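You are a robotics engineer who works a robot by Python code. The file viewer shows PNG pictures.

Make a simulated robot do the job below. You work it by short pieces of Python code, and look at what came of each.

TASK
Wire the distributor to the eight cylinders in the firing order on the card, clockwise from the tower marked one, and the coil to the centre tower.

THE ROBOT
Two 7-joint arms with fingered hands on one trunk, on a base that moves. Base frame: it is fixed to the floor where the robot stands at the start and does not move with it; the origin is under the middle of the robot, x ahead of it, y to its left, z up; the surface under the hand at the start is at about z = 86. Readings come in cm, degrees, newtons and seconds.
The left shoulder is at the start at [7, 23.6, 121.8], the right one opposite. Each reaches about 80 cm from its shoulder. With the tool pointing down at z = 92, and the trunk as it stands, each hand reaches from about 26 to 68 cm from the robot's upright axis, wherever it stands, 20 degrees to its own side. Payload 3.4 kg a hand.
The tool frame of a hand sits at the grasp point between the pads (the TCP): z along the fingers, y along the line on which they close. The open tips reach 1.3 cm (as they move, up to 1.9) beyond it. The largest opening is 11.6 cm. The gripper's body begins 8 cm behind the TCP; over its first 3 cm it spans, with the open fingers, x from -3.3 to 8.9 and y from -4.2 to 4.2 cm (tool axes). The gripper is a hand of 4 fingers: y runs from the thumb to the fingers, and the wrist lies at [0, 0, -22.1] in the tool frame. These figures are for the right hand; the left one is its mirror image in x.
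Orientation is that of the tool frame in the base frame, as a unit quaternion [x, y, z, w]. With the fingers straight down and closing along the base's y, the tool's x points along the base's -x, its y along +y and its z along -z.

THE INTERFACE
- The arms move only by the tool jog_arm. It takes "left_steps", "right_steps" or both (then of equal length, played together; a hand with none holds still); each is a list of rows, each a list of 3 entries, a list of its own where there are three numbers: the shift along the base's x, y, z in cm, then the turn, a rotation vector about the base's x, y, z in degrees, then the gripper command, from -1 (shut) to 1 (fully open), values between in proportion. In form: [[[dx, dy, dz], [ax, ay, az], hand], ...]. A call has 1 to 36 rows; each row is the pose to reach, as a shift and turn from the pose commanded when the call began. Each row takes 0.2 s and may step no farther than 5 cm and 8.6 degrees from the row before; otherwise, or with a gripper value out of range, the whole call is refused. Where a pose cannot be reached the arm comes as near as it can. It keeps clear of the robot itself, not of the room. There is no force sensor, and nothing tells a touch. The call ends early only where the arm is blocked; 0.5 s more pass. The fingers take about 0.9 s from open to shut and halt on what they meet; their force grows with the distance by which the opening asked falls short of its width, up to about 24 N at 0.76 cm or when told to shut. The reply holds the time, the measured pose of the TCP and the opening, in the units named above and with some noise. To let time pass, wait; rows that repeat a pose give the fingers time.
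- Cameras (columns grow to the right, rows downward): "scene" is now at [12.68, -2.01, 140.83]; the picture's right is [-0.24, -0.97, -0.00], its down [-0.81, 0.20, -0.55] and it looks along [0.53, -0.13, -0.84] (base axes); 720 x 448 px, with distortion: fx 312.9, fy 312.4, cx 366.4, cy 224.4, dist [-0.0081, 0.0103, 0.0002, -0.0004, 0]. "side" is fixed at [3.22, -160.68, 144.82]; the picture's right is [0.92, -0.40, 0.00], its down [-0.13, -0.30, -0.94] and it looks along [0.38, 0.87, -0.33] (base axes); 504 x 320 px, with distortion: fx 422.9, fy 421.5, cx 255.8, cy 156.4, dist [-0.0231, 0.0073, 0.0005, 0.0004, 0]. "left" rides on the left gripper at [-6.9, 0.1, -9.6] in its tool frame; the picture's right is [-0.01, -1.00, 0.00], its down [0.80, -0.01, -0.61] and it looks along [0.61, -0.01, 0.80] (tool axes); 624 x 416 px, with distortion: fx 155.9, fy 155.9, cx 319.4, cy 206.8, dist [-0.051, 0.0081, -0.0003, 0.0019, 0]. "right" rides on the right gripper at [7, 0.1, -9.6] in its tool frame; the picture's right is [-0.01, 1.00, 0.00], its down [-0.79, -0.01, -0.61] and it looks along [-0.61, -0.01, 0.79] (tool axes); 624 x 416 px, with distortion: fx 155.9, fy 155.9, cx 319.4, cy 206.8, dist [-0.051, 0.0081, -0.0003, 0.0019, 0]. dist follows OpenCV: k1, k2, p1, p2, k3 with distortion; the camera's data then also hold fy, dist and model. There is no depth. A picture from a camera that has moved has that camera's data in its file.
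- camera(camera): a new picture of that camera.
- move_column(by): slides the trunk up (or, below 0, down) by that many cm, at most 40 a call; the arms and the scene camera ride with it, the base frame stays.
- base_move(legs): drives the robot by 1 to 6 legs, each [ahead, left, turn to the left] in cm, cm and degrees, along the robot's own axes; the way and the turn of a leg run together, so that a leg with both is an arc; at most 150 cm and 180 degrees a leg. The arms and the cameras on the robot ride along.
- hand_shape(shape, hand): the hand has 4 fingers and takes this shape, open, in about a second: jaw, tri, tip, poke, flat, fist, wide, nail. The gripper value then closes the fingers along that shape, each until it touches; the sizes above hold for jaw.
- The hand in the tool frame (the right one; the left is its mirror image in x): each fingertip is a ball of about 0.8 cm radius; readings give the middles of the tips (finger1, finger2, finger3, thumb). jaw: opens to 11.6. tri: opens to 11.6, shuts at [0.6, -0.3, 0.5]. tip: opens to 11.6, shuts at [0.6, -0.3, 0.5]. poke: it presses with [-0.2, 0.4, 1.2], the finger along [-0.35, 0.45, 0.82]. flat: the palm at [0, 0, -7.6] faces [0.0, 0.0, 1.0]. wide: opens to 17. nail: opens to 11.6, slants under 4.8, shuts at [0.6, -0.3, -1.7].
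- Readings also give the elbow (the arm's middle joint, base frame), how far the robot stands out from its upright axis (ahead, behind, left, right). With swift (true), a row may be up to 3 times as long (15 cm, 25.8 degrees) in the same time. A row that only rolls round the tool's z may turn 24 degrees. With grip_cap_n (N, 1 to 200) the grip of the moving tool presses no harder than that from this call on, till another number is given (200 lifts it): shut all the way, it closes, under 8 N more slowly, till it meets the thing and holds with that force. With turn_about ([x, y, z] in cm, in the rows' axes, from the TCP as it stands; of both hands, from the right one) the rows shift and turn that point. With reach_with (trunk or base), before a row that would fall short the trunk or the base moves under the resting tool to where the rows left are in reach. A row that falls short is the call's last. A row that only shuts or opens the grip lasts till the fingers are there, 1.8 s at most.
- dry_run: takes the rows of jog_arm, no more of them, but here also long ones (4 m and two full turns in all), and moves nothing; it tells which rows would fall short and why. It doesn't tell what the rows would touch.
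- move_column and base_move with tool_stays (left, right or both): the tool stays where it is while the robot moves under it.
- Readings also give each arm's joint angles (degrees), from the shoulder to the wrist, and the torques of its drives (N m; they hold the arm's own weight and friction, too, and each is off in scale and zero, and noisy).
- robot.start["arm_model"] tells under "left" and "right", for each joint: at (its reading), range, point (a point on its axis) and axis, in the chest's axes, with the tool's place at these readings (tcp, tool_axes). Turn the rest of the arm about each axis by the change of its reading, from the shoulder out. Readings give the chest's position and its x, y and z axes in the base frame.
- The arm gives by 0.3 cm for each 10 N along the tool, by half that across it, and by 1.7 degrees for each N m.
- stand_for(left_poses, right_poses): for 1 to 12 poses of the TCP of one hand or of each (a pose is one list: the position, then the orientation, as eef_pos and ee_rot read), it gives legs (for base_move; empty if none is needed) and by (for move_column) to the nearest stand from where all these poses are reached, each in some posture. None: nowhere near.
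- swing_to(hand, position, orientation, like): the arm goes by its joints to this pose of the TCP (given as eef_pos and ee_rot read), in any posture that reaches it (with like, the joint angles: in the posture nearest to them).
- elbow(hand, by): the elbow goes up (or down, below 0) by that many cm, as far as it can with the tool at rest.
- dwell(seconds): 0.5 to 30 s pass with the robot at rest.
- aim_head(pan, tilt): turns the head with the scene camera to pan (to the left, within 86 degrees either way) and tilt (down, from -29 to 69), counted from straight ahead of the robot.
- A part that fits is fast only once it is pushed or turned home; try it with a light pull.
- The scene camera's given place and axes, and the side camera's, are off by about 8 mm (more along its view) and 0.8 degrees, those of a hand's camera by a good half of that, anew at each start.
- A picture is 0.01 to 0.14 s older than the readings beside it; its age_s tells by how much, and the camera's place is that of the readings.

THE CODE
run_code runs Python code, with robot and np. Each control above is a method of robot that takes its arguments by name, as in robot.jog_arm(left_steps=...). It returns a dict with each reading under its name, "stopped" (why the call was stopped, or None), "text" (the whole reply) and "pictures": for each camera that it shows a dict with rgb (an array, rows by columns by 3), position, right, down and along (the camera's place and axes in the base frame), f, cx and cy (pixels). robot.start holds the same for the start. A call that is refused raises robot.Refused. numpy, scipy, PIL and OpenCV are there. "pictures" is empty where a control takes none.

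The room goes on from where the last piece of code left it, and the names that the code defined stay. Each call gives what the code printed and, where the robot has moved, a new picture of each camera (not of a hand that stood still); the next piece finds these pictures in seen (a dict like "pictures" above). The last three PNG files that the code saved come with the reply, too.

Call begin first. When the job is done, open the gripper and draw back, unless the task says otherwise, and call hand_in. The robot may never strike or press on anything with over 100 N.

Request:
begin()

```text
The code runs in /workdir/runs/start0.
time_s: 0.0
left_eef_pos: [47.36, -0.68, 118.87]
left_ee_rot: [0.0, 1.0, 0.002, -0.001]
left_opening: 11.63
left_shape: jaw
left_fingertips: [[-1.9, 6.59, 0.47], [1.91, 6.61, 0.51], [1.88, -6.62, 0.43], [-1.92, -6.59, 0.48]]
left_joint angles: [103.2, 6.2, -71.5, 69.5, -84.0, 112.9, -23.4]
left_joint torques: [12.94, 1.04, 6.07, 0.35, 0.17, -0.3, -0.05]
left_elbow: [33.56, 23.87, 129.01]
right_eef_pos: [29.16, -37.57, 119.35]
right_ee_rot: [-0.001, 1.0, 0.001, -0.001]
right_opening: 11.61
right_shape: jaw
right_fingertips: [[1.84, 6.66, 0.55], [-1.85, 6.46, 0.51], [-1.85, -6.57, 0.48], [1.91, -6.63, 0.52]]
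right_joint angles: [39.9, 113.9, -8.7, 123.5, -55.2, 105.6, 118.0]
right_joint torques: [2.97, 5.59, 4.94, -2.42, -0.03, 0.02, -0.06]
right_elbow: [2.18, -48.9, 131.88]
trunk travel left (down, up): [-72.5, 21.5]
robot x, y, heading: [0.12, -0.13, 0.2]
stands out: [57.0, 26.3, 30.9, 56.4]
chest position: [0.32, -0.22, 121.84]
chest axes: [[1.0, 0.0, -0.0021], [0.0, 1.0, 0.0015], [0.0021, -0.0015, 1.0]]
head pan, tilt: [-13.7, 56.8]
at 0 s; pictures: scene, right, left, side
```

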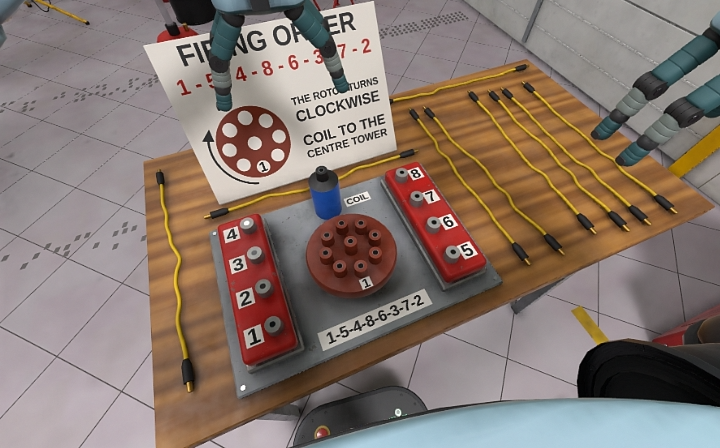

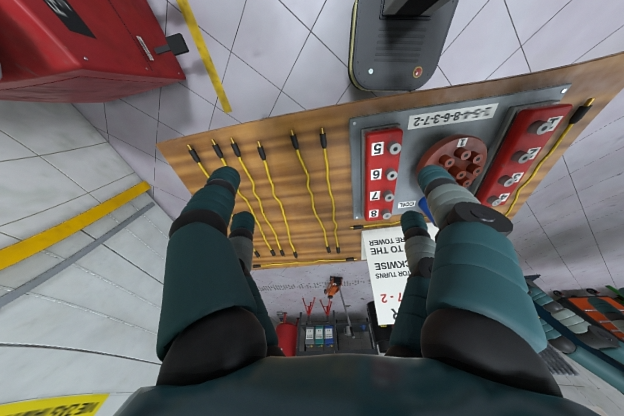

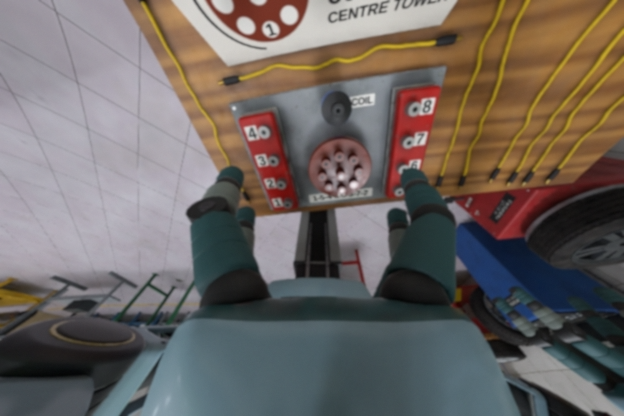

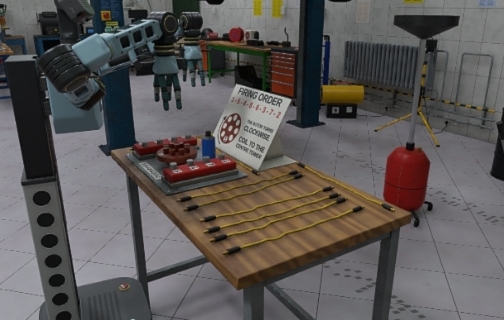

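```python
import time, os
from PIL import Image
import cv2
print(robot.start.keys())
P=robot.start['pictures']
for k,v in P.items():
    print(k,{a:(b if a!='rgb' else b.shape) for a,b in v.items()})
print(robot.start['arm_model'])
print(robot.start['text'])
im=Image.fromarray(P['scene']['rgb'])
im.crop((130,130,530,420)).resize((1600,1160),Image.LANCZOS).save('a.png')
im.crop((380,40,720,290)).resize((1360,1000),Image.LANCZOS).save('b.png')
Image.fromarray(P['side']['rgb']).crop((100,70,420,300)).resize((1280,920),Image.LANCZOS).save('c.png')
print(os.listdir('.'))
```

```text
dict_keys(['stopped', 'text', 'time_s', 'left_eef_pos', 'left_ee_rot', 'left_opening', 'left_shape', 'left_fingertips', 'left_joint angles', 'left_joint torques', 'left_elbow', 'right_eef_pos', 'right_ee_rot', 'right_opening', 'right_shape', 'right_fingertips', 'right_joint angles', 'right_joint torques', 'right_elbow', 'trunk travel left (down, up)', 'robot x, y, heading', 'stands out', 'chest position', 'chest axes', 'head pan, tilt', 'pictures', 'arm_model'])
scene {'position': array([ 12.68,  -2.01, 140.83]), 'right': array([-2.376e-01, -9.714e-01, -9.000e-04]), 'down': array([-0.8136,  0.1995, -0.5461]), 'along': array([ 0.5306, -0.129 , -0.8377]), 'f': 312.9, 'cx': 366.4, 'cy': 224.4, 'fy': 312.4, 'dist': array([-0.0081,  0.0103,  0.0002, -0.0004,  0.    ]), 'model': 'radial', 'age_s': 0.037, 'rgb': (448, 720, 3)}
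right {'position': array([ 22.28, -37.59, 129.  ]), 'right': array([7.7e-03, 1.0e+00, 6.0e-04]), 'down': array([ 0.7959, -0.0064,  0.6055]), 'along': array([ 0.6054, -0.0041, -0.7959]), 'f': 155.9, 'cx': 319.4, 'cy': 206.8, 'fy': 155.9, 'dist': array([-0.051 ,  0.0081, -0.0003,  0.0019,  0.    ]), 'model': 'radial', 'age_s': 0.025, 'rgb': (416, 624, 3)}
left {'position': array([ 54.5 ,  -0.69, 128.45]), 'right': array([ 0.0092, -1.    , -0.001 ]), 'down': array([-0.7945, -0.0078,  0.6072]), 'along': array([-0.6071, -0.0048, -0.7946]), 'f': 155.9, 'cx': 319.4, 'cy': 206.8, 'fy': 155.9, 'dist': array([-0.051 ,  0.0081, -0.0003,  0.0019,  0.    ]), 'model': 'radial', 'age_s': 0.045, 'rgb': (416, 624, 3)}
side {'position': array([   3.22, -160.68,  144.82]), 'right': array([ 0.9176, -0.3975,  0.    ]), 'down': array([-0.1311, -0.3026, -0.9441]), 'along': array([ 0.3753,  0.8663, -0.3298]), 'f': 422.9, 'cx': 255.8, 'cy': 156.4, 'fy': 421.5, 'dist': array([-0.0231,  0.0073,  0.0005,  0.0004,  0.    ]), 'model': 'radial', 'age_s': 0.021, 'rgb': (320, 504, 3)}
{'left': {'at': [103.2, 6.24, -71.53, 69.51, -84.04, 112.92, -23.35], 'range': [[-66.0, 170.0], [-23.0, 147.0], [-147.0, 147.0], [2.0, 144.0], [-164.0, 164.0], [-115.0, 115.0], [-172.0, 172.0]], 'point': [[6.74, 17.1, 0.0], [6.74, 23.79, -0.01], [14.68, 24.68, 1.87], [33.28, 24.07, 7.2], [39.39, 17.1, 11.29], [46.9, -0.33, 19.39], [46.92, -0.34, 13.89]], 'axis': [[0.0, -1.0, 0.0015], [-0.2304, 0.0014, 0.9731], [-0.9673, -0.1091, -0.2288], [0.252, -0.3162, -0.9146], [-0.3642, 0.8446, -0.3924], [0.9179, 0.3968, 0.0023], [-0.0033, 0.002, 1.0]], 'slides': [False, False, False, False, False, False, False], 'tcp': [46.98, -0.37, -2.75], 'tool_axes': [[-1.0, -0.0005, -0.0033], [-0.0005, 1.0, -0.002], [0.0033, -0.002, -1.0]]}, 'right':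 {'at': [39.85, 113.87, -8.68, 123.45, -55.24, 105.56, 118.0], 'range': [[-66.0, 170.0], [-23.0, 147.0], [-147.0, 147.0], [2.0, 144.0], [-164.0, 164.0], [-115.0, 115.0], [-172.0, 172.0]], 'point': [[6.74, -16.74, 0.05], [6.74, -23.43, 0.06], [4.61, -30.93, 2.61], [2.06, -48.6, 10.09], [11.02, -46.48, 14.3], [28.55, -37.12, 19.87], [28.57, -37.13, 14.37]], 'axis': [[0.0, -1.0, 0.0015], [-0.7664, -0.0009, -0.6424], [-0.2599, -0.914, 0.3114], [-0.4651, 0.4011, 0.7891], [0.8493, 0.4536, 0.2701], [-0.4702, 0.8825, -0.0033], [0.0032, -0.0021, -1.0]], 'slides': [False, False, False, False, False, False, False], 'tcp': [28.62, -37.16, -2.27], 'tool_axes': [[-1.0, -0.0009, -0.0032], [-0.0009, 1.0, -0.0021], [0.0032, -0.0021, -1.0]]}}
time_s: 0.0
left_eef_pos: [47.36, -0.68, 118.87]
left_ee_rot: [0.0, 1.0, 0.002, -0.001]
left_opening: 11.63
left_shape: jaw
left_fingertips: [[-1.9, 6.59, 0.47], [1.91, 6.61, 0.51], [1.88, -6.62, 0.43], [-1.92, -6.59, 0.48]]
left_joint angles: [103.2, 6.2, -71.5, 69.5, -84.0, 112.9, -23.4]
left_joint torques: [12.94, 1.04, 6.07, 0.35, 0.17, -0.3, -0.05]
left_elbow: [33.56, 23.87, 129.01]
right_eef_pos: [29.16, -37.57, 119.35]
right_ee_rot: [-0.001, 1.0, 0.001, -0.001]
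right_opening: 11.61
right_shape: jaw
right_fingertips: [[1.84, 6.66, 0.55], [-1.85, 6.46, 0.51], [-1.85, -6.57, 0.48], [1.91, -6.63, 0.52]]
right_joint angles: [39.9, 113.9, -8.7, 123.5, -55.2, 105.6, 118.0]
right_joint torques: [2.97, 5.59, 4.94, -2.42, -0.03, 0.02, -0.06]
right_elbow: [2.18, -48.9, 131.88]
trunk travel left (down, up): [-72.5, 21.5]
robot x, y, heading: [0.12, -0.13, 0.2]
stands out: [57.0, 26.3, 30.9, 56.4]
chest position: [0.32, -0.22, 121.84]
chest axes: [[1.0, 0.0, -0.0021], [0.0, 1.0, 0.0015], [0.0021, -0.0015, 1.0]]
head pan, tilt: [-13.7, 56.8]
['now.json', '.link', '.new', 'a.png', '.mark', 'c.png', '.shown', 'printed.txt', 'pics', 'b.png']
at 0 s; pictures: a.png, b.png, c.png
```

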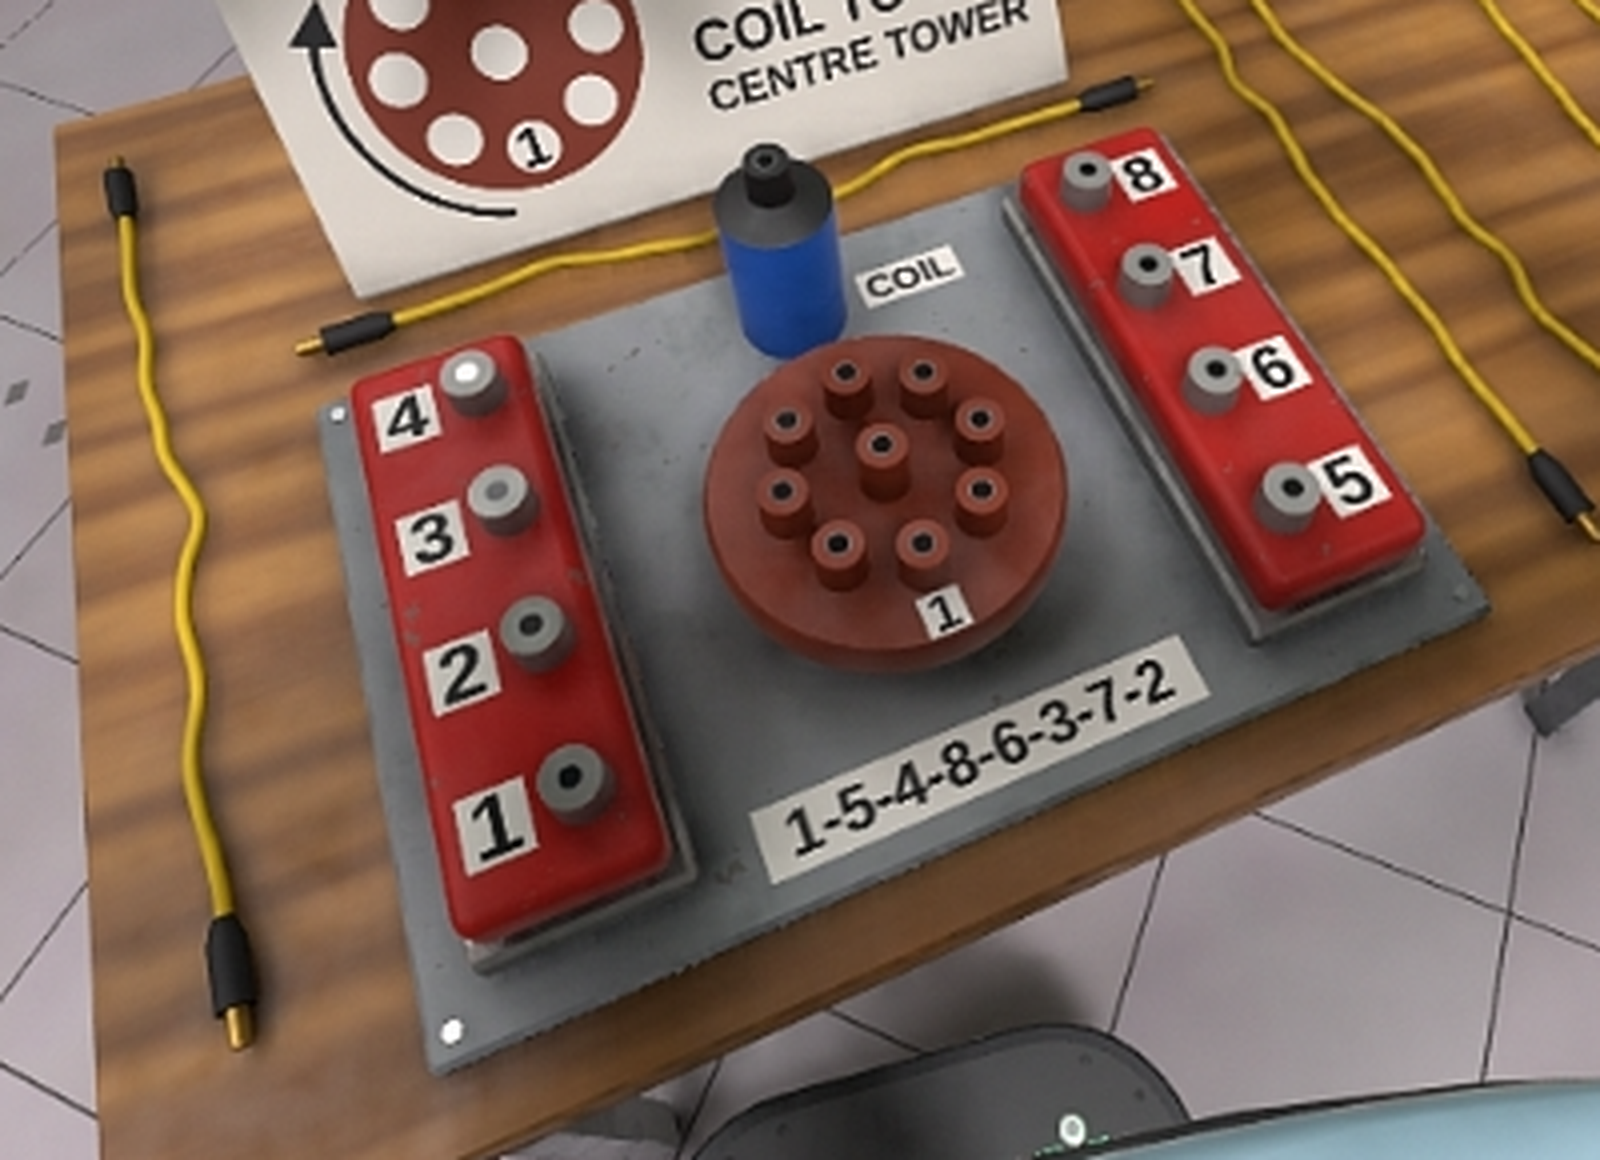

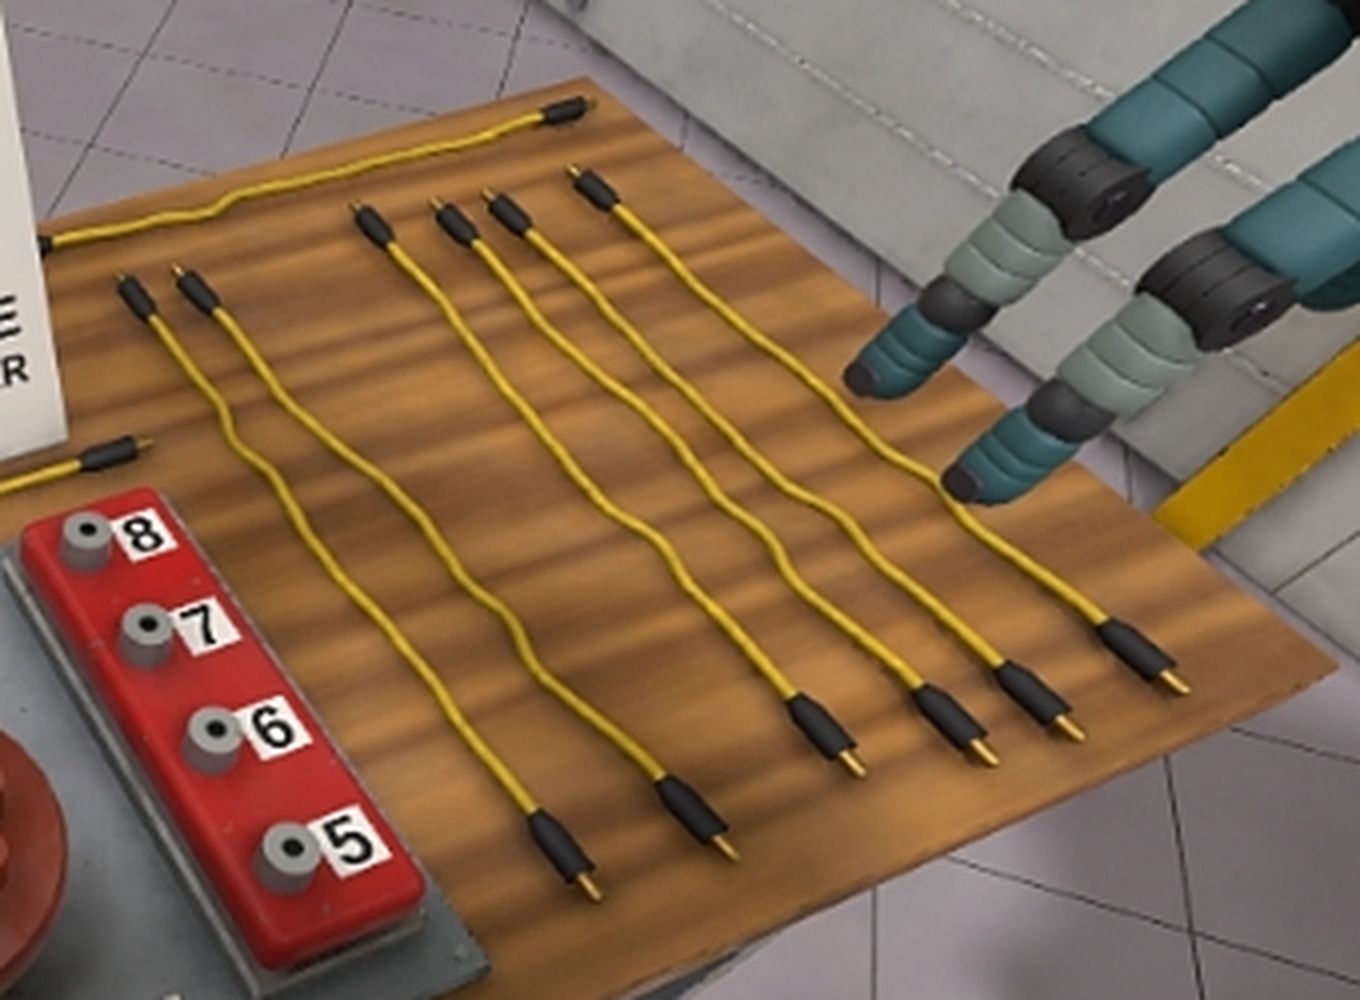

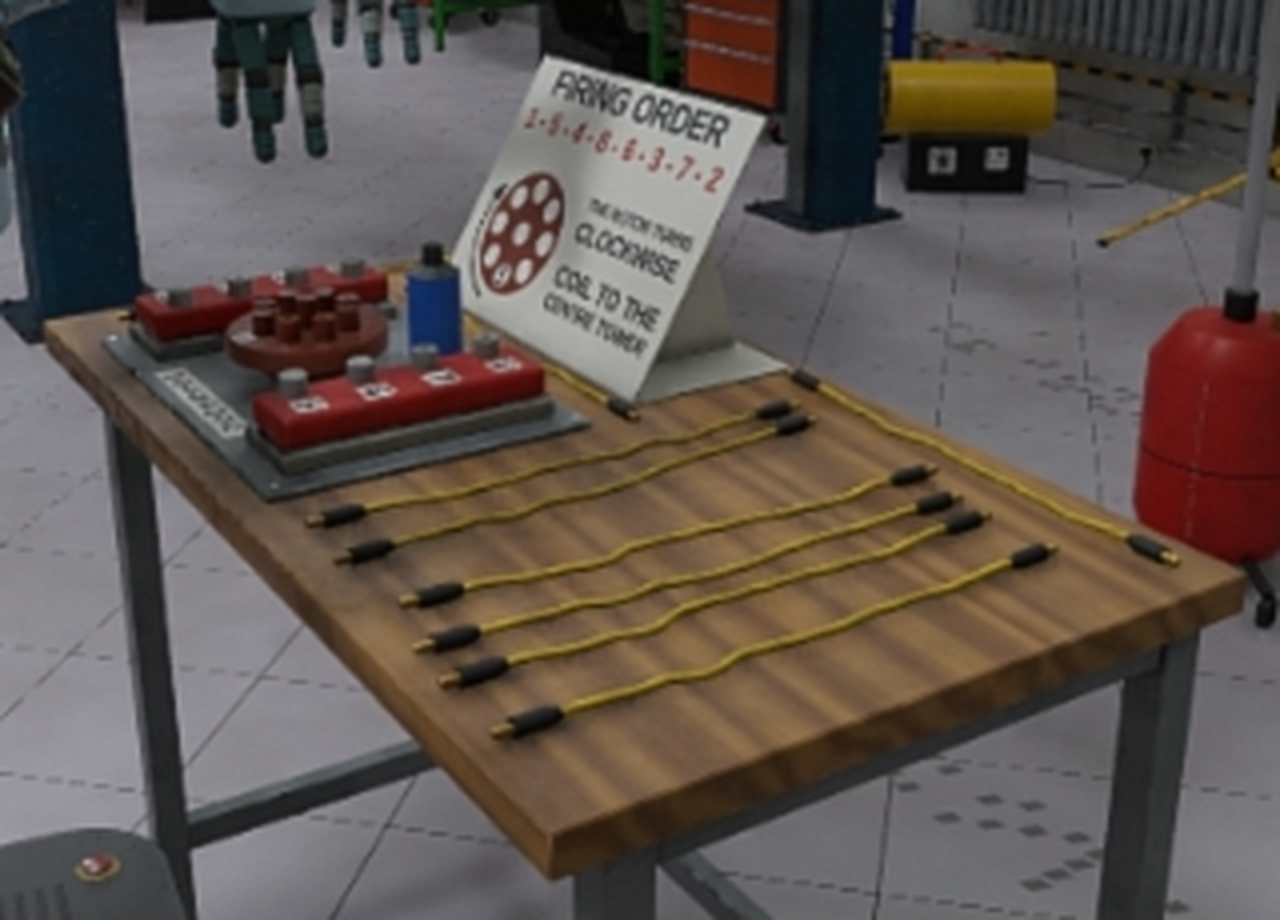

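```python
lib = r'''
import numpy as np, cv2, pickle, time
from PIL import Image, ImageDraw
from scipy.spatial.transform import Rotation as Rot
from scipy.optimize import least_squares
np.set_printoptions(precision=2,suppress=True,linewidth=160)
def unit(v):
    v=np.asarray(v,float); return v/np.linalg.norm(v)
def camR(c):
    M=np.array([c['right'],c['down'],c['along']],float).T
    u,s,vt=np.linalg.svd(M); return u@vt
def distort(c,x,y):
    k1,k2,p1,p2,k3=c['dist']; r2=x*x+y*y; q=1+k1*r2+k2*r2*r2+k3*r2**3
    return x*q+2*p1*x*y+p2*(r2+2*x*x), y*q+p1*(r2+2*y*y)+2*p2*x*y
def proj(c,X):
    X=np.asarray(X,float); p=(X-np.asarray(c['position']))@camR(c)
    x,y=distort(c,p[...,0]/p[...,2],p[...,1]/p[...,2])
    return np.stack([c['f']*x+c['cx'],c['fy']*y+c['cy']],-1)
def undist(c,uv):
    uv=np.asarray(uv,float); xd=(uv[...,0]-c['cx'])/c['f']; yd=(uv[...,1]-c['cy'])/c['fy']
    x,y=xd.copy(),yd.copy()
    for i in range(40):
        a,b=distort(c,x,y); x=x+(xd-a); y=y+(yd-b)
    return x,y
def ray(c,uv):
    x,y=undist(c,uv); d=np.stack([x,y,np.ones_like(x)],-1)@camR(c).T
    return d/np.linalg.norm(d,axis=-1,keepdims=True)
def onz(c,uv,z):
    d=ray(c,uv); o=np.asarray(c['position'],float); t=(z-o[2])/d[...,2]
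    return o+d*np.asarray(t)[...,None]
def tri(obs):
    A=np.zeros((3,3)); b=np.zeros(3)
    for c,uv in obs:
        d=ray(c,uv); M=np.eye(3)-np.outer(d,d); A+=M; b+=M@np.asarray(c['position'])
    X=np.linalg.solve(A,b)
    return X,[proj(c,X)-np.asarray(uv) for c,uv in obs]
def crop(c,box,s,name=None,marks=None,grid=0,gain=1.0):
    rgb=c['rgb'] if isinstance(c,dict) else c
    if gain!=1.0: rgb=(255*(rgb/255.)**(1/gain)).astype(np.uint8)
    x0,y0,x1,y1=[int(round(v)) for v in box]
    im=Image.fromarray(rgb).crop((x0,y0,x1,y1)).resize(((x1-x0)*s,(y1-y0)*s),Image.BICUBIC)
    d=ImageDraw.Draw(im)
    if grid:
        for x in range((x0//grid+1)*grid,x1,grid):
            X=(x-x0+.5)*s; d.line([X,0,X,8],fill=(0,255,255)); d.text((X+2,8),str(x),fill=(0,255,255))
        for y in range((y0//grid+1)*grid,y1,grid):
            Y=(y-y0+.5)*s; d.line([0,Y,8,Y],fill=(0,255,255)); d.text((10,Y-5),str(y),fill=(0,255,255))
    if marks is not None:
        for m in marks:
            X=(m[0]-x0+.5)*s; Y=(m[1]-y0+.5)*s
            d.line([X-4,Y,X+4,Y],fill=(0,255,0)); d.line([X,Y-4,X,Y+4],fill=(0,255,0))
    if name: im.save(name)
    return im
def tile(ims,cols,name):
    w=max(i.size[0] for i in ims); h=max(i.size[1] for i in ims); rows=(len(ims)+cols-1)//cols
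    o=Image.new('RGB',(w*cols,h*rows))
    for k,i in enumerate(ims): o.paste(i,((k%cols)*w,(k//cols)*h))
    o.save(name); return o
'''
open('lib1.py','w').write(lib); exec(lib)
S=P['scene']; Sd=P['side']
def a2(u,v): return (130+u/4-.5,130+v/4-.5)
def b2(u,v): return (380+u/4-.5,40+v/4-.5)
def c2(u,v): return (100+u/4-.5,70+v/4-.5)
for n,a,c in [('corner FR',b2(1338,665),c2(552,835)),('corner BR',b2(585,78),c2(1243,572)),('5',a2(1293,487),c2(293,373)),('6',a2(1215,369),c2(361,360)),('8',a2(1087,169),c2(487,338)),('1',a2(569,777),c2(180,292)),('4',a2(466,371),c2(352,262)),('coil',a2(766,160),c2(432,246)),('ctr',a2(880,444),c2(307,295)),('pin',b2(1187,692),c2(494,733)),('board',a2(1490,607),c2(270,497)),('card top R',(375,2),c2(767,117)),('card top L',(143,45),c2(546,56)),('card bot R',a2(1067,78),c2(637,400))]:
    print(n,*tri([(S,a),(Sd,c)]))
z=86.5
for n,pts in dict(L=[a2(240,1048),a2(232,1005),a2(225,915),a2(122,215),a2(118,168),a2(116,157)],M=[a2(297,349),a2(325,340),a2(394,320),a2(1082,104),a2(1135,88),a2(1152,83)],
 R1=[b2(598,898),b2(582,875),b2(535,815),b2(152,318),b2(127,283),b2(120,272)],R2=[b2(737,860),b2(715,835),b2(662,780),b2(218,310),b2(184,277),b2(175,267)],
 R3=[b2(862,775),b2(843,750),b2(793,698),b2(390,243),b2(362,212),b2(353,203)],R4=[b2(995,763),b2(972,740),b2(920,687),b2(477,240),b2(443,208),b2(434,200)],
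 R5=[b2(1082,738),b2(1058,716),b2(1002,665),b2(528,230),b2(495,200),b2(486,191)],R6=[b2(1187,692),b2(1163,672),b2(1102,622),b2(615,207),b2(580,177),b2(570,167)],B=[b2(50,243),b2(543,118),b2(583,107),b2(596,103)]).items():
    print(n,[tuple(np.round(onz(S,p,z)[:2],1)) for p in pts])
print('table',[onz(S,p,86) for p in [a2(55,127),(156,447),b2(1338,665),b2(585,78)]])
```

```text
corner FR [ 33.   -83.29  86.53] [array([1.57, 4.17]), array([ 3.42, -2.17])]
corner BR [ 93.49 -72.75  86.83] [array([-0.27,  3.92]), array([ 1.87, -3.03])]
5 [ 32.5  -21.8   94.34] [array([1.13, 5.04]), array([ 2.14, -1.23])]
6 [ 38.85 -20.68  94.35] [array([0.88, 4.7 ]), array([ 1.93, -1.39])]
8 [ 51.43 -18.67  94.29] [array([0.73, 4.89]), array([ 1.82, -1.84])]
1 [27.81  8.64 93.56] [array([0.69, 6.1 ]), array([ 2.02, -0.86])]
4 [46.56 11.47 94.14] [array([1.15, 5.67]), array([ 1.79, -1.56])]
coil [51.02 -3.27 99.29] [array([1.01, 5.4 ]), array([ 1.6 , -1.76])]
ctr [37.65 -5.38 96.15] [array([0.84, 4.73]), array([ 1.68, -1.16])]
pin [ 33.03 -73.14  87.46] [array([1.48, 4.23]), array([ 3.11, -1.92])]
board [ 27.88 -31.33  87.09] [array([1.26, 4.2 ]), array([ 2.16, -0.97])]
card top R [ 79.1  -20.02 113.16] [array([0.28, 4.12]), array([ 0.61, -1.62])]
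card top L [ 72.35  21.06 113.25] [array([2.29, 5.16]), array([ 0.59, -1.52])]
card bot R [ 65.   -22.28  87.21] [array([0.47, 3.52]), array([ 1.42, -1.65])]
L [(np.float64(23.7), np.float64(23.3)), (np.float64(25.4), np.float64(23.7)), (np.float64(28.9), np.float64(24.2)), (np.float64(69.1), np.float64(32.5)), (np.float64(73.0), np.float64(33.1)), (np.float64(73.9), np.float64(33.3))]
M [(np.float64(57.1), np.float64(22.5)), (np.float64(57.4), np.float64(21.1)), (np.float64(57.9), np.float64(17.5)), (np.float64(64.5), np.float64(-23.0)), (np.float64(65.1), np.float64(-26.6)), (np.float64(65.2), np.float64(-27.7))]
R1 [(np.float64(30.9), np.float64(-38.5)), (np.float64(32.2), np.float64(-38.4)), (np.float64(35.7), np.float64(-37.8)), (np.float64(76.4), np.float64(-31.6)), (np.float64(80.3), np.float64(-31.1)), (np.float64(81.6), np.float64(-31.0))]
R2 [(np.float64(31.1), np.float64(-46.1)), (np.float64(32.6), np.float64(-45.9)), (np.float64(36.1), np.float64(-45.1)), (np.float64(76.2), np.float64(-36.1)), (np.float64(80.0), np.float64(-35.1)), (np.float64(81.2), np.float64(-34.8))]
R3 [(np.float64(33.9), np.float64(-55.1)), (np.float64(35.5), np.float64(-55.1)), (np.float64(39.0), np.float64(-54.6)), (np.float64(80.1), np.float64(-50.4)), (np.float64(83.9), np.float64(-50.0)), (np.float64(85.1), np.float64(-49.8))]
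R4 [(np.float64(32.9), np.float64(-62.2)), (np.float64(34.4), np.float64(-62.0)), (np.float64(38.0), np.float64(-61.6)), (np.float64(79.0), np.float64(-56.5)), (np.float64(83.0), np.float64(-55.8)), (np.float64(84.0), np.float64(-55.6))]
R5 [(np.float64(33.2), np.float64(-67.5)), (np.float64(34.7), np.float64(-67.3)), (np.float64(38.2), np.float64(-66.8)), (np.float64(79.2), np.float64(-60.5)), (np.float64(83.0), np.float64(-59.9)), (np.float64(84.1), np.float64(-59.8))]
R6 [(np.float64(34.4), np.float64(-74.9)), (np.float64(35.8), np.float64(-74.7)), (np.float64(39.5), np.float64(-74.1)), (np.float64(80.2), np.float64(-67.9)), (np.float64(84.1), np.float64(-67.3)), (np.float64(85.4), np.float64(-67.2))]
B [(np.float64(85.8), np.float64(-27.2)), (np.float64(91.7), np.float64(-68.4)), (np.float64(92.3), np.float64(-72.2)), (np.float64(92.6), np.float64(-73.4))]
table [array([77.95, 37.51, 86.  ]), array([17.68, 27.7 , 86.  ]), array([ 34.2 , -84.68,  86.  ]), array([ 96.77, -75.07,  86.  ])]
at 0 s; pictures: none, as the robot has not moved
```

```python
lib2 = r'''
LOG=[]
class St: pass
def rdpose(r,h): return np.array(r[h+'_eef_pos'],float), Rot.from_quat(r[h+'_ee_rot'])
def note(r):
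    G.last=r
    if r.get('stopped'): print('STOPPED:',r['stopped'])
    return r
def sync(h,r=None):
    r=r or G.last; G.cmd[h]=rdpose(r,h)
def rows_to(h,way,lin=3.0,ang=7.0,start=None):
    # way: list of (pos,Rot,grip) -> absolute rows
    p,R=start or G.cmd[h]; out=[]; g0=G.grip[h]
    for w in way:
        q=p if w[0] is None else np.asarray(w[0],float); Q=R if w[1] is None else w[1]
        g=g0 if (len(w)<3 or w[2] is None) else w[2]
        rv=(Q*R.inv()).as_rotvec()
        n=max(1,int(np.ceil(max(np.linalg.norm(q-p)/lin,np.degrees(np.linalg.norm(rv))/ang)-1e-9)))
        for k in range(1,n+1): out.append((p+(q-p)*k/n,Rot.from_rotvec(rv*k/n)*R,g))
        p,R,g0=q,Q,g
    return out
def rel(h,rows):
    p,R=G.cmd[h]
    return [[[float(v) for v in (q-p)],[float(v) for v in (Q*R.inv()).as_rotvec(degrees=True)],float(g)] for q,Q,g in rows]
def play(rs,**kw):
    n=max(len(v) for v in rs.values())
    rs={h:list(v)+[v[-1]]*(n-len(v)) for h,v in rs.items()}
    i=0
    while i<n:
        j=min(n,i+36)
        for h,v in rs.items():
            for k in range(i,j):
                if (v[k][1]*G.cmd[h][1].inv()).magnitude()>np.radians(170): j=min(j,k); break
        r=note(robot.jog_arm(**{h+'_steps':rel(h,v[i:j]) for h,v in rs.items()},**kw))
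        bad=False
        for h,v in rs.items():
            G.cmd[h]=(v[j-1][0],v[j-1][1]); G.grip[h]=v[j-1][2]
            p,R=rdpose(r,h); e=np.linalg.norm(p-G.cmd[h][0]); a=np.degrees((R*G.cmd[h][1].inv()).magnitude())
            if r.get('stopped') or e>1.2 or a>4:
                print('OFF',h,'pos',p,'want',G.cmd[h][0],'ang',round(a,1)); bad=True
        if bad:
            print(r['text'][:600])
            for h in rs: sync(h,r)
            raise RuntimeError('move fell short')
        i=j
    return r
def go(h,p=None,R=None,g=None,lin=3.0,ang=7.0,**kw):
    return play({h:rows_to(h,[(p,R,g)],lin,ang)},**kw)
def path(h,way,lin=3.0,ang=7.0,**kw):
    return play({h:rows_to(h,way,lin,ang)},**kw)
def by(h,d,lin=3.0,**kw):
    return go(h,G.cmd[h][0]+np.asarray(d,float),lin=lin,**kw)
def dry(h,way):
    r=robot.dry_run(**{h+'_steps':rel(h,way)}); return r['text']
def snap(cam,tag=''):
    r=robot.camera(camera=cam); c=dict(r['pictures'][cam]); c['cam']=cam; c['tag']=tag
    c['rd']={k:v for k,v in r.items() if k not in('pictures','text')}
    c['id']=len(LOG); LOG.append(c)
    if 'left_eef_pos' in r: G.last=r
    return c
def state(h=None):
    r=G.last
    for k in ([h] if h else ['left','right']):
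        p,R=rdpose(r,k)
        print(k,'p',p,'dcmd',p-G.cmd[k][0],'dang',(R*G.cmd[k][1].inv()).as_rotvec(degrees=True),'open',r[k+'_opening'],r[k+'_shape'],'J',r[k+'_joint angles'],'elb',r[k+'_elbow'])
    print('t',r['time_s'],'base',r['robot x, y, heading'],'chest',r['chest position'])
DOWN=Rot.from_quat([0,1,0,0])
'''
open('lib2.py','w').write(lib2); exec(lib2)
G=St(); G.last=robot.start; G.cmd={}; G.grip={'left':1.0,'right':1.0}
for h in('left','right'): G.cmd[h]=(np.array(robot.start[h+'_eef_pos']),DOWN)
r=robot.camera(camera='right'); print(r['text']); print(r.keys())
play({'left':rows_to('left',[([42,28,118],None,1)]),'right':rows_to('right',[([40,-22,116],None,1)])})
state()
ims=[]
for sh in ['tri','tip','nail']:
    r=note(robot.hand_shape(shape=sh,hand='right')); G.grip['right']=1
    print(sh,r['right_opening'],r['right_fingertips'])
    for g in [0,-0.4,-0.74,-1]:
        r=go('right',g=g)
        print('  ',g,r['right_opening'],r['right_fingertips'],r['right_eef_pos'])
        if g==-0.74:
            ims.append(crop(snap('right'),(110,60,530,340),1)); ims.append(crop(snap('scene'),(300,0,720,280),1))
    go('right',g=1)
tile(ims,2,'a.png')
```

```text
taken
dict_keys(['stopped', 'text', 'taken', 'pictures'])
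left p [ 42.06  27.93 118.  ] dcmd [ 0.06 -0.07  0.  ] dang [0.11 0.11 0.  ] open 11.63 jaw J [114.8, 62.7, -86.5, 105.8, -71.2, 111.1, -43.0] elb [20.71, 46.45, 128.73]
right p [ 39.86 -21.78 116.08] dcmd [-0.14  0.22  0.08] dang [0.   0.11 0.  ] open 11.61 jaw J [-20.6, 135.7, 38.7, 113.5, -47.5, 81.7, 134.0] elb [16.27, -41.63, 140.72]
t 3.5 base [0.12, -0.13, 0.2] chest [0.27, 0.02, 121.94]
tri 11.61 [[1.84, 6.66, 0.55], [-1.85, 6.46, 0.51], [-1.85, -6.57, 0.48], [1.91, -6.63, 0.52]]
   0 5.66 [[1.84, 3.7, 0.56], [-1.91, 3.69, 0.52], [-1.89, -3.67, 0.56], [1.92, -3.64, 0.43]] [39.87, -21.78, 116.08]
   -0.4 3.44 [[1.95, 2.47, 0.36], [-1.89, 2.47, 0.43], [-1.89, -2.46, 0.33], [1.94, -2.49, 0.48]] [39.87, -21.78, 116.08]
   -0.74 1.54 [[1.89, 1.46, 0.35], [-1.94, 1.56, 0.32], [-1.93, -1.47, 0.41], [1.89, -1.56, 0.58]] [39.87, -21.78, 116.08]
   -1 0.0 [[1.92, 0.59, 0.48], [-1.9, 0.44, 0.39], [-1.91, -0.48, 0.35], [1.91, -0.48, 0.46]] [39.87, -21.78, 116.08]
tip 11.48 [[1.84, 6.63, 0.5], [-1.87, 6.6, 0.52], [-1.99, -6.59, 0.52], [1.94, -6.58, 0.52]]
   0 5.71 [[1.9, 3.64, 0.49], [-1.9, 3.59, 0.47], [-1.86, -3.63, 0.56], [1.9, -3.72, 0.5]] [39.87, -21.78, 116.08]
   -0.4 3.56 [[1.93, 2.48, 0.36], [-1.95, 2.5, 0.42], [-1.89, -2.52, 0.33], [1.86, -2.62, 0.56]] [39.87, -21.78, 116.08]
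   -0.74 1.42 [[1.85, 0.76, 0.24], [-1.93, 1.0, 0.2], [-1.91, -0.99, 0.24], [1.86, -1.22, 0.32]] [39.87, -21.78, 116.08]
   -1 0.02 [[1.9, 0.55, 0.45], [-1.82, 0.5, 0.4], [-1.9, -0.57, 0.48], [1.82, -0.36, 0.25]] [39.87, -21.78, 116.08]
nail 11.58 [[1.86, 6.54, 0.53], [-1.92, 6.58, 0.54], [-1.91, -6.54, 0.45], [1.92, -6.66, 0.51]]
   0 5.81 [[1.83, 3.55, -0.68], [-1.88, 3.54, -0.72], [-1.86, -3.39, -0.69], [1.88, -3.57, -0.79]] [39.87, -21.78, 116.08]
   -0.4 3.32 [[1.88, 2.52, -1.68], [-1.83, 2.49, -1.7], [-1.92, -2.48, -1.75], [1.95, -2.41, -1.71]] [39.87, -21.78, 116.08]
   -0.74 1.45 [[1.87, 1.53, -1.85], [-1.87, 1.51, -1.74], [-1.9, -1.51, -1.75], [1.87, -1.42, -1.77]] [39.87, -21.78, 116.08]
   -1 0.02 [[1.87, 0.45, -1.82], [-1.95, 0.45, -1.82], [-1.91, -0.52, -1.79], [1.88, -0.51, -1.83]] [39.87, -21.78, 116.08]
at 27 s; pictures: scene, right, left, side, a.png
```

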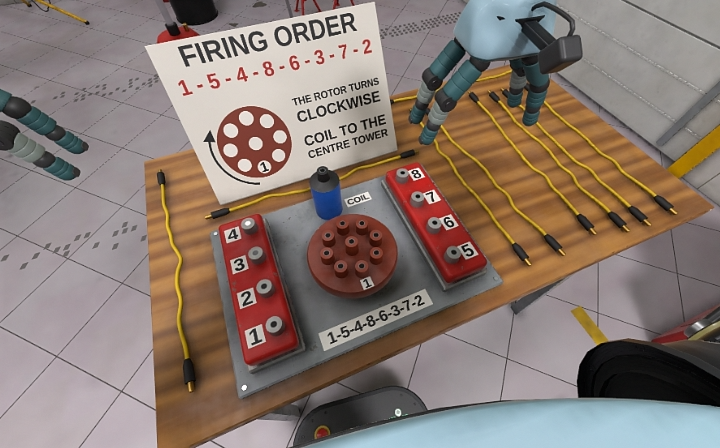

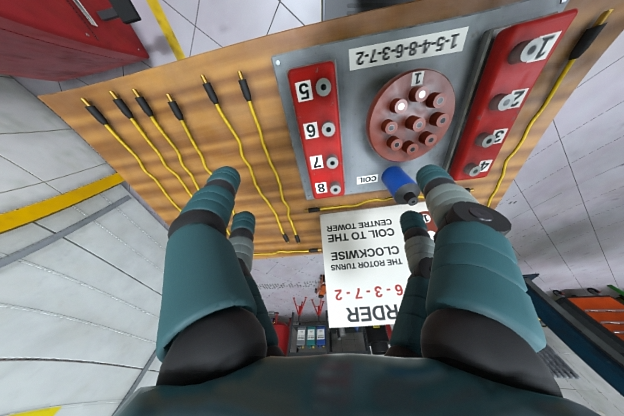

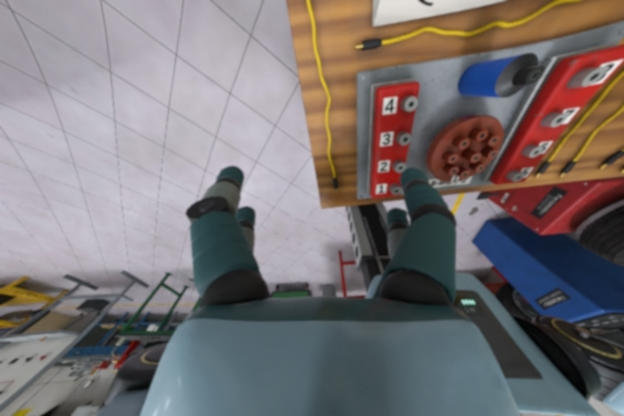

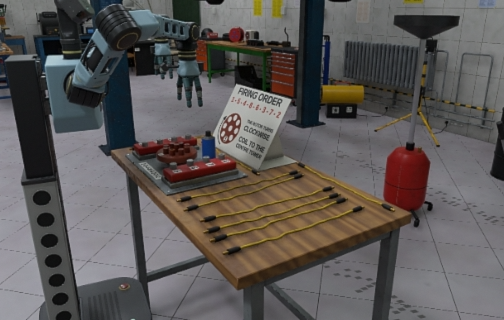

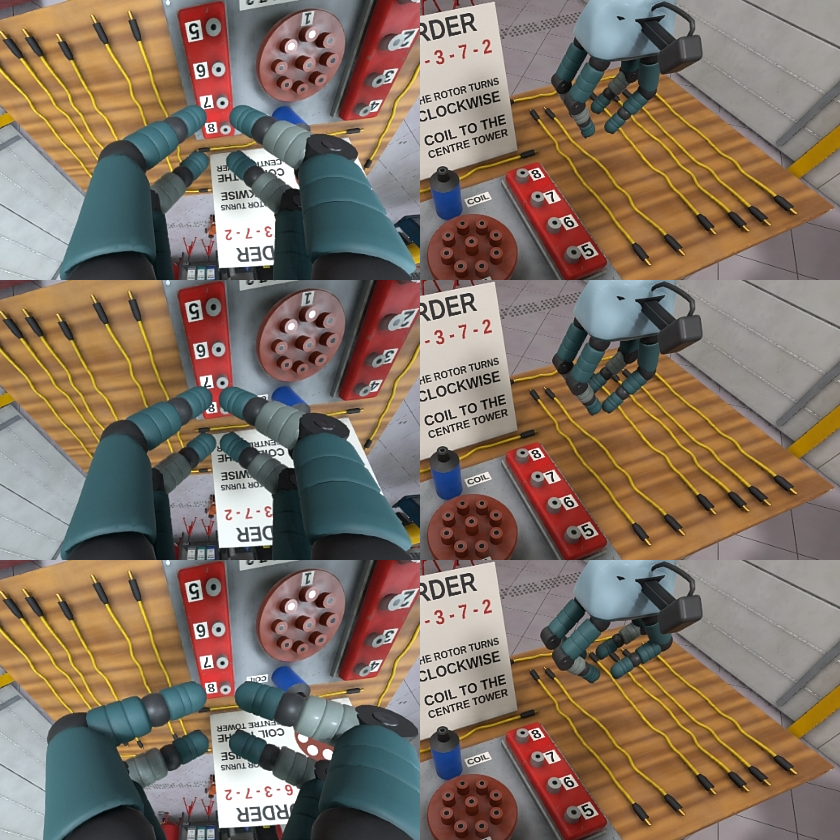

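```python
lib3=r'''
def ori(h,az,t):
    a,t=np.radians(az),np.radians(t)
    c=np.array([np.cos(t)*np.cos(a),np.cos(t)*np.sin(a),np.sin(t)]); z=np.array([np.sin(t)*np.cos(a),np.sin(t)*np.sin(a),-np.cos(t)])
    x=c if h=='right' else -c
    return Rot.from_matrix(np.array([x,np.cross(z,x),z]).T)
def snap(cam,tag=''):
    r=robot.camera(camera=cam); c=dict(r['pictures'][cam]); c['cam']=cam; c['tag']=tag
    c['rd']={k:v for k,v in G.last.items() if k not in('pictures','text')}
    c['id']=len(LOG); LOG.append(c)
    return c
def settle(s=0.5): return note(robot.dwell(seconds=s))
def tryg(h,p,R,**kw):
    t=dry(h,[(np.asarray(p,float),R,G.grip[h])]); return t
'''
open('lib3.py','w').write(lib3); exec(lib3)
note(robot.hand_shape(shape='jaw',hand='right')); G.grip['right']=1
r=robot.dry_run(right_steps=rel('right',[(np.array([38,-10,108.]),ori('right',180,0),1)])); print({k:v for k,v in r.items()})
print(tryg('right',[38,-10,108],ori('right',180,-30)))
print(tryg('right',[38,-10,108],ori('right',240,-30)))
print(tryg('right',[38,-10,108],ori('right',120,-30)))
print(tryg('right',[38,-10,108],ori('right',300,-30)))
print(tryg('right',[38,-10,108],ori('right',180,30)))
```

```text
{'stopped': None, 'text': 'every row is in reach\nright fingertips at the last pose, as now bent (base frame): [[35.9, -3.2, 107.5], [39.7, -3.2, 107.6], [39.7, -16.4, 107.5], [35.9, -16.4, 107.5]]', 'every row is in reach': '', 'right fingertips at the last pose, as now bent (base frame)': [[35.9, -3.2, 107.5], [39.7, -3.2, 107.6], [39.7, -16.4, 107.5], [35.9, -16.4, 107.5]], 'pictures': {}}
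right hand would fall short: row 1 (row 1: joint 2, 7 at its end (1 is at the shoulder); short by 3.2 cm and 7.0 degrees; another posture of the arm reaches the last pose; with reach_with the robot looks for a place from which the rows are in reach)
right fingertips at the last pose, as now bent (base frame): [[36.4, -3.2, 106.6], [39.7, -3.2, 108.6], [39.7, -16.4, 108.6], [36.4, -16.4, 106.7]]
every row is in reach
right fingertips at the last pose, as now bent (base frame): [[31.4, -7.7, 106.6], [33.0, -4.9, 108.6], [44.5, -11.5, 108.6], [42.9, -14.3, 106.7]]
right hand would fall short: row 1 (row 1: joint 2, 7 at its end (1 is at the shoulder); short by 9.0 cm and 40.0 degrees; another posture of the arm reaches the last pose; with reach_with the robot looks for a place from which the rows are in reach)
right fingertips at the last pose, as now bent (base frame): [[42.8, -5.3, 106.6], [44.5, -8.1, 108.6], [33.1, -14.8, 108.6], [31.4, -11.9, 106.7]]
every row is in reach
right fingertips at the last pose, as now bent (base frame): [[32.8, -14.3, 106.6], [31.2, -11.5, 108.6], [42.6, -4.9, 108.6], [44.2, -7.7, 106.7]]
right hand would fall short: row 1 (row 1: joint 1, 2 at its end (1 is at the shoulder); short by 2.2 cm and 4.0 degrees; another posture of the arm reaches the last pose; with reach_with the robot looks for a place from which the rows are in reach)
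right fingertips at the last pose, as now bent (base frame): [[35.9, -3.2, 108.6], [39.3, -3.2, 106.7], [39.2, -16.4, 106.7], [35.9, -16.4, 108.6]]
at 28 s; pictures: scene, side
```

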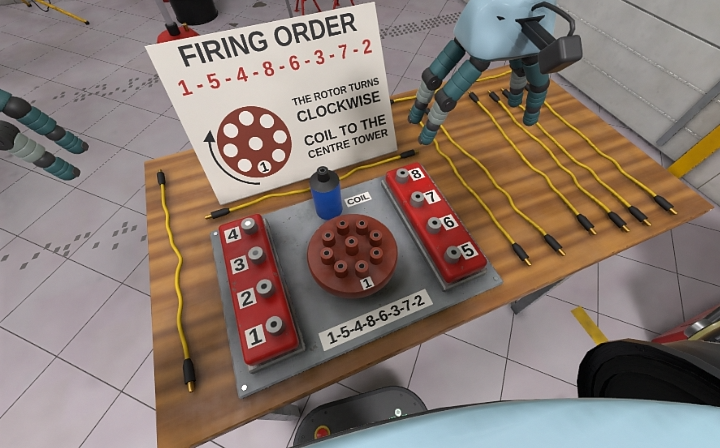

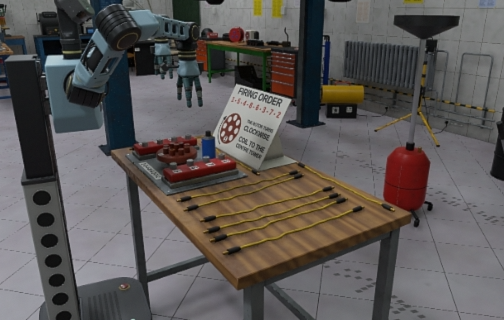

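```python
lib4=r'''
AM=robot.start['arm_model']
def rodr(a,t):
    K=np.array([[0,-a[2],a[1]],[a[2],0,-a[0]],[-a[1],a[0],0]]); return np.eye(3)+np.sin(t)*K+(1-np.cos(t))*K@K
KM={}
for h in AM:
    m=AM[h]; T=np.array(m['tool_axes'],float).T; u,s,vt=np.linalg.svd(T)
    KM[h]=dict(at=np.array(m['at']),rng=np.array(m['range']),pt=np.array(m['point']),ax=np.array([unit(a) for a in m['axis']]),tcp=np.array(m['tcp']),T=u@vt)
def fk(h,q,full=False):
    m=KM[h]; R=np.eye(3); t=np.zeros(3); pts=[]; axs=[]
    for i in range(7):
        pts.append(R@m['pt'][i]+t); axs.append(R@m['ax'][i])
        Ri=rodr(m['ax'][i],np.radians(q[i]-m['at'][i]))
        t=t+R@(m['pt'][i]-Ri@m['pt'][i]); R=R@Ri
    p=R@m['tcp']+t; T=R@m['T']
    return (p,T,np.array(pts),np.array(axs)) if full else (p,T)
def chest(r=None):
    r=r or G.last; return np.array(r['chest position'],float),np.array(r['chest axes'],float).T
def margin(h,q):
    g=KM[h]['rng']; return np.minimum(q-g[:,0],g[:,1]-q)
def ik(h,p,R,q0,ch=None,iters=60,null=0.0):
    cp,cR=ch or chest(); pt=cR.T@(np.asarray(p,float)-cp); Tt=cR.T@R.as_matrix(); q=np.array(q0,float); g=KM[h]['rng']
    for it in range(iters):
        pp,T,pts,axs=fk(h,q,True)
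        e=np.r_[pt-pp,20*Rot.from_matrix(Tt@T.T).as_rotvec()]
        J=np.vstack([np.cross(axs,pp-pts).T,20*axs.T])
        Ji=J.T@np.linalg.inv(J@J.T+1.0*np.eye(6)); dq=Ji@e
        if null and it<iters-8:
            lo=np.maximum(q-g[:,0],3); hi=np.maximum(g[:,1]-q,3); gr=1/lo**2-1/hi**2
            n=np.linalg.svd(J)[2][-1]; dq=dq+n*np.clip(null*30*(n@gr),-.08,.08)
        elif np.linalg.norm(e)<0.01: break
        s=np.abs(dq).max()
        if s>0.4: dq*=0.4/s
        q=np.clip(q+np.degrees(dq),g[:,0],g[:,1])
    pp,T=fk(h,q); err=np.linalg.norm(np.r_[pt-pp,20*Rot.from_matrix(Tt@T.T).as_rotvec()])
    return q,err
def elb(h,q,ch=None):
    cp,cR=ch or chest(); return cp+cR@fk(h,q,True)[2][3]
def iks(h,p,R,ch=None,n=14,seed=0):
    rs=np.random.RandomState(seed); g=KM[h]['rng']; out=[]
    for k in range(n):
        q,e=ik(h,p,R,g[:,0]+(g[:,1]-g[:,0])*rs.uniform(.15,.85,7),ch,iters=70,null=1)
        if e<0.1 and not any(np.abs(q-o).max()<15 for o in out): out.append(q)
    out.sort(key=lambda q:-margin(h,q).min()); return out
def swing(h,p,R,like=None):
    kw={} if like is None else dict(like=[float(v) for v in like])
    r=note(robot.swing_to(hand=h,position=[float(v) for v in p],orientation=[float(v) for v in R.as_quat()],**kw))
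    G.cmd[h]=(np.asarray(p,float),R)
    pp,RR=rdpose(r,h)
    if r.get('stopped') or np.linalg.norm(pp-p)>1: print(r['text'][:500]); sync(h,r); raise RuntimeError('swing off')
    return r
'''
open('lib4.py','w').write(lib4); exec(lib4)
for h in('left','right'):
    cp,cR=chest(); p,T=fk(h,G.last[h+'_joint angles']); print(cp+cR@p,G.last[h+'_eef_pos'],(Rot.from_matrix(cR@T)*rdpose(G.last,h)[1].inv()).as_rotvec(degrees=True))
t0=time.time()
for cz in(121.9,135):
  ch=(np.array([0.3,0,cz]),np.eye(3))
  for name,p,az,t in [('pickfar',[76,-32,88],9,60),('pickfar',[76,-32,88],9,45),('picknear',[35,-38,88],189,45),('pickright',[45,-50,88],-90,55)]+[('ins',[38,-5,98],a,-35) for a in (135,180,225,270,315,0,45,90)]:
    s=iks('right',p,ori('right',az,t),ch,n=8)
    print(cz,name,az,t,[(np.round(q).astype(int).tolist(),int(margin('right',q).min()),np.round(elb('right',q,ch)).astype(int).tolist()) for q in s[:2]])
print(time.time()-t0)
```

```text
[ 41.72  28.2  118.05] [42.05, 27.93, 118.0] [-0.18 -0.18  0.01]
[ 39.65 -21.64 116.09] [39.87, -21.78, 116.08] [-0.05 -0.09 -0.  ]
121.9 pickfar 9 60 [([57, 31, -67, 40, -100, 12, -103], 37, [28, -35, 110]), ([67, 33, -93, 40, -77, 5, -104], 37, [30, -36, 112])]
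121.9 pickfar 9 45 [([62, 21, -49, 25, -113, 35, -109], 22, [31, -31, 112]), ([71, 24, -90, 25, -77, 27, -108], 22, [32, -32, 113])]
121.9 picknear 189 45 []
121.9 pickright -90 55 [([12, 2, 13, 92, 126, 88, -20], 24, [16, -25, 96]), ([77, 58, -111, 92, 40, -97, -133], 18, [23, -45, 117])]
121.9 ins 135 -35 [([112, 3, -115, 116, 84, -91, 64], 24, [33, -22, 131])]
121.9 ins 180 -35 [([-7, -11, -43, 137, -36, -105, -71], 6, [6, -16, 95]), ([-8, -12, -43, 137, 143, 105, 108], 6, [5, -16, 96])]
121.9 ins 225 -35 [([32, 44, -50, 141, 42, -84, -62], 2, [20, -41, 105]), ([48, 51, -65, 141, 46, -75, -53], 2, [22, -43, 110])]
121.9 ins 270 -35 [([42, 48, -50, 125, 82, -75, -118], 19, [22, -42, 109]), ([75, 57, -86, 125, 94, -56, -117], 19, [24, -45, 118])]
121.9 ins 315 -35 [([92, 39, -103, 100, -55, 71, 6], 43, [30, -39, 122]), ([74, 40, -81, 100, -68, 83, 13], 32, [29, -39, 116])]
121.9 ins 0 -35 [([97, 18, -110, 81, -51, 92, -33], 22, [34, -29, 124]), ([96, 18, -109, 81, 129, -93, 147], 22, [34, -29, 124])]
121.9 ins 45 -35 [([105, 0, -120, 77, -54, 98, -69], 16, [34, -21, 128]), ([104, 1, -118, 77, 125, -99, 111], 15, [34, -21, 127])]
121.9 ins 90 -35 [([110, -4, -118, 92, -71, 96, -94], 18, [33, -19, 130])]
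135 pickfar 9 60 []
135 pickfar 9 45 []
135 picknear 189 45 [([67, -9, 121, 49, 51, 82, 52], 13, [32, -21, 123]), ([58, -13, 99, 49, 72, 90, 48], 10, [30, -20, 120])]
135 pickright -90 55 [([49, 43, -92, 64, 27, -86, -133], 29, [24, -40, 121]), ([14, 5, 9, 64, 126, 75, 3], 28, [16, -26, 109])]
135 ins 135 -35 [([-4, -12, -45, 105, -48, -104, -14], 11, [7, -16, 109]), ([-8, -16, -42, 105, 127, 100, 162], 7, [6, -14, 109])]
135 ins 180 -35 [([-5, 13, -48, 124, -21, -88, -43], 19, [7, -28, 108]), ([-20, -3, -37, 124, 148, 78, 118], 15, [0, -20, 109])]
135 ins 225 -35 [([-4, 28, -35, 128, 20, -72, -89], 15, [8, -35, 110]), ([20, 46, -60, 128, 25, -62, -65], 15, [15, -41, 116])]
135 ins 270 -35 [([21, 40, -46, 113, 66, -70, -133], 31, [17, -40, 115]), ([59, 51, -90, 113, 82, -45, -125], 31, [24, -43, 125])]
135 ins 315 -35 [([75, 34, -104, 89, -65, 64, -2], 43, [30, -36, 128]), ([53, 34, -74, 89, -85, 80, 3], 34, [27, -36, 121])]
135 ins 0 -35 [([78, 13, -108, 68, 115, -87, 141], 27, [34, -27, 128]), ([75, 14, -104, 68, -68, 89, -38], 25, [33, -27, 128])]
135 ins 45 -35 [([81, -2, -116, 64, -74, 96, -70], 19, [34, -20, 130]), ([80, -2, -114, 64, 104, -97, 110], 18, [34, -20, 129])]
135 ins 90 -35 [([84, -5, -119, 80, -93, 96, -93], 18, [34, -19, 131])]
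4.063408613204956
at 28 s; pictures: none, as the robot has not moved
```

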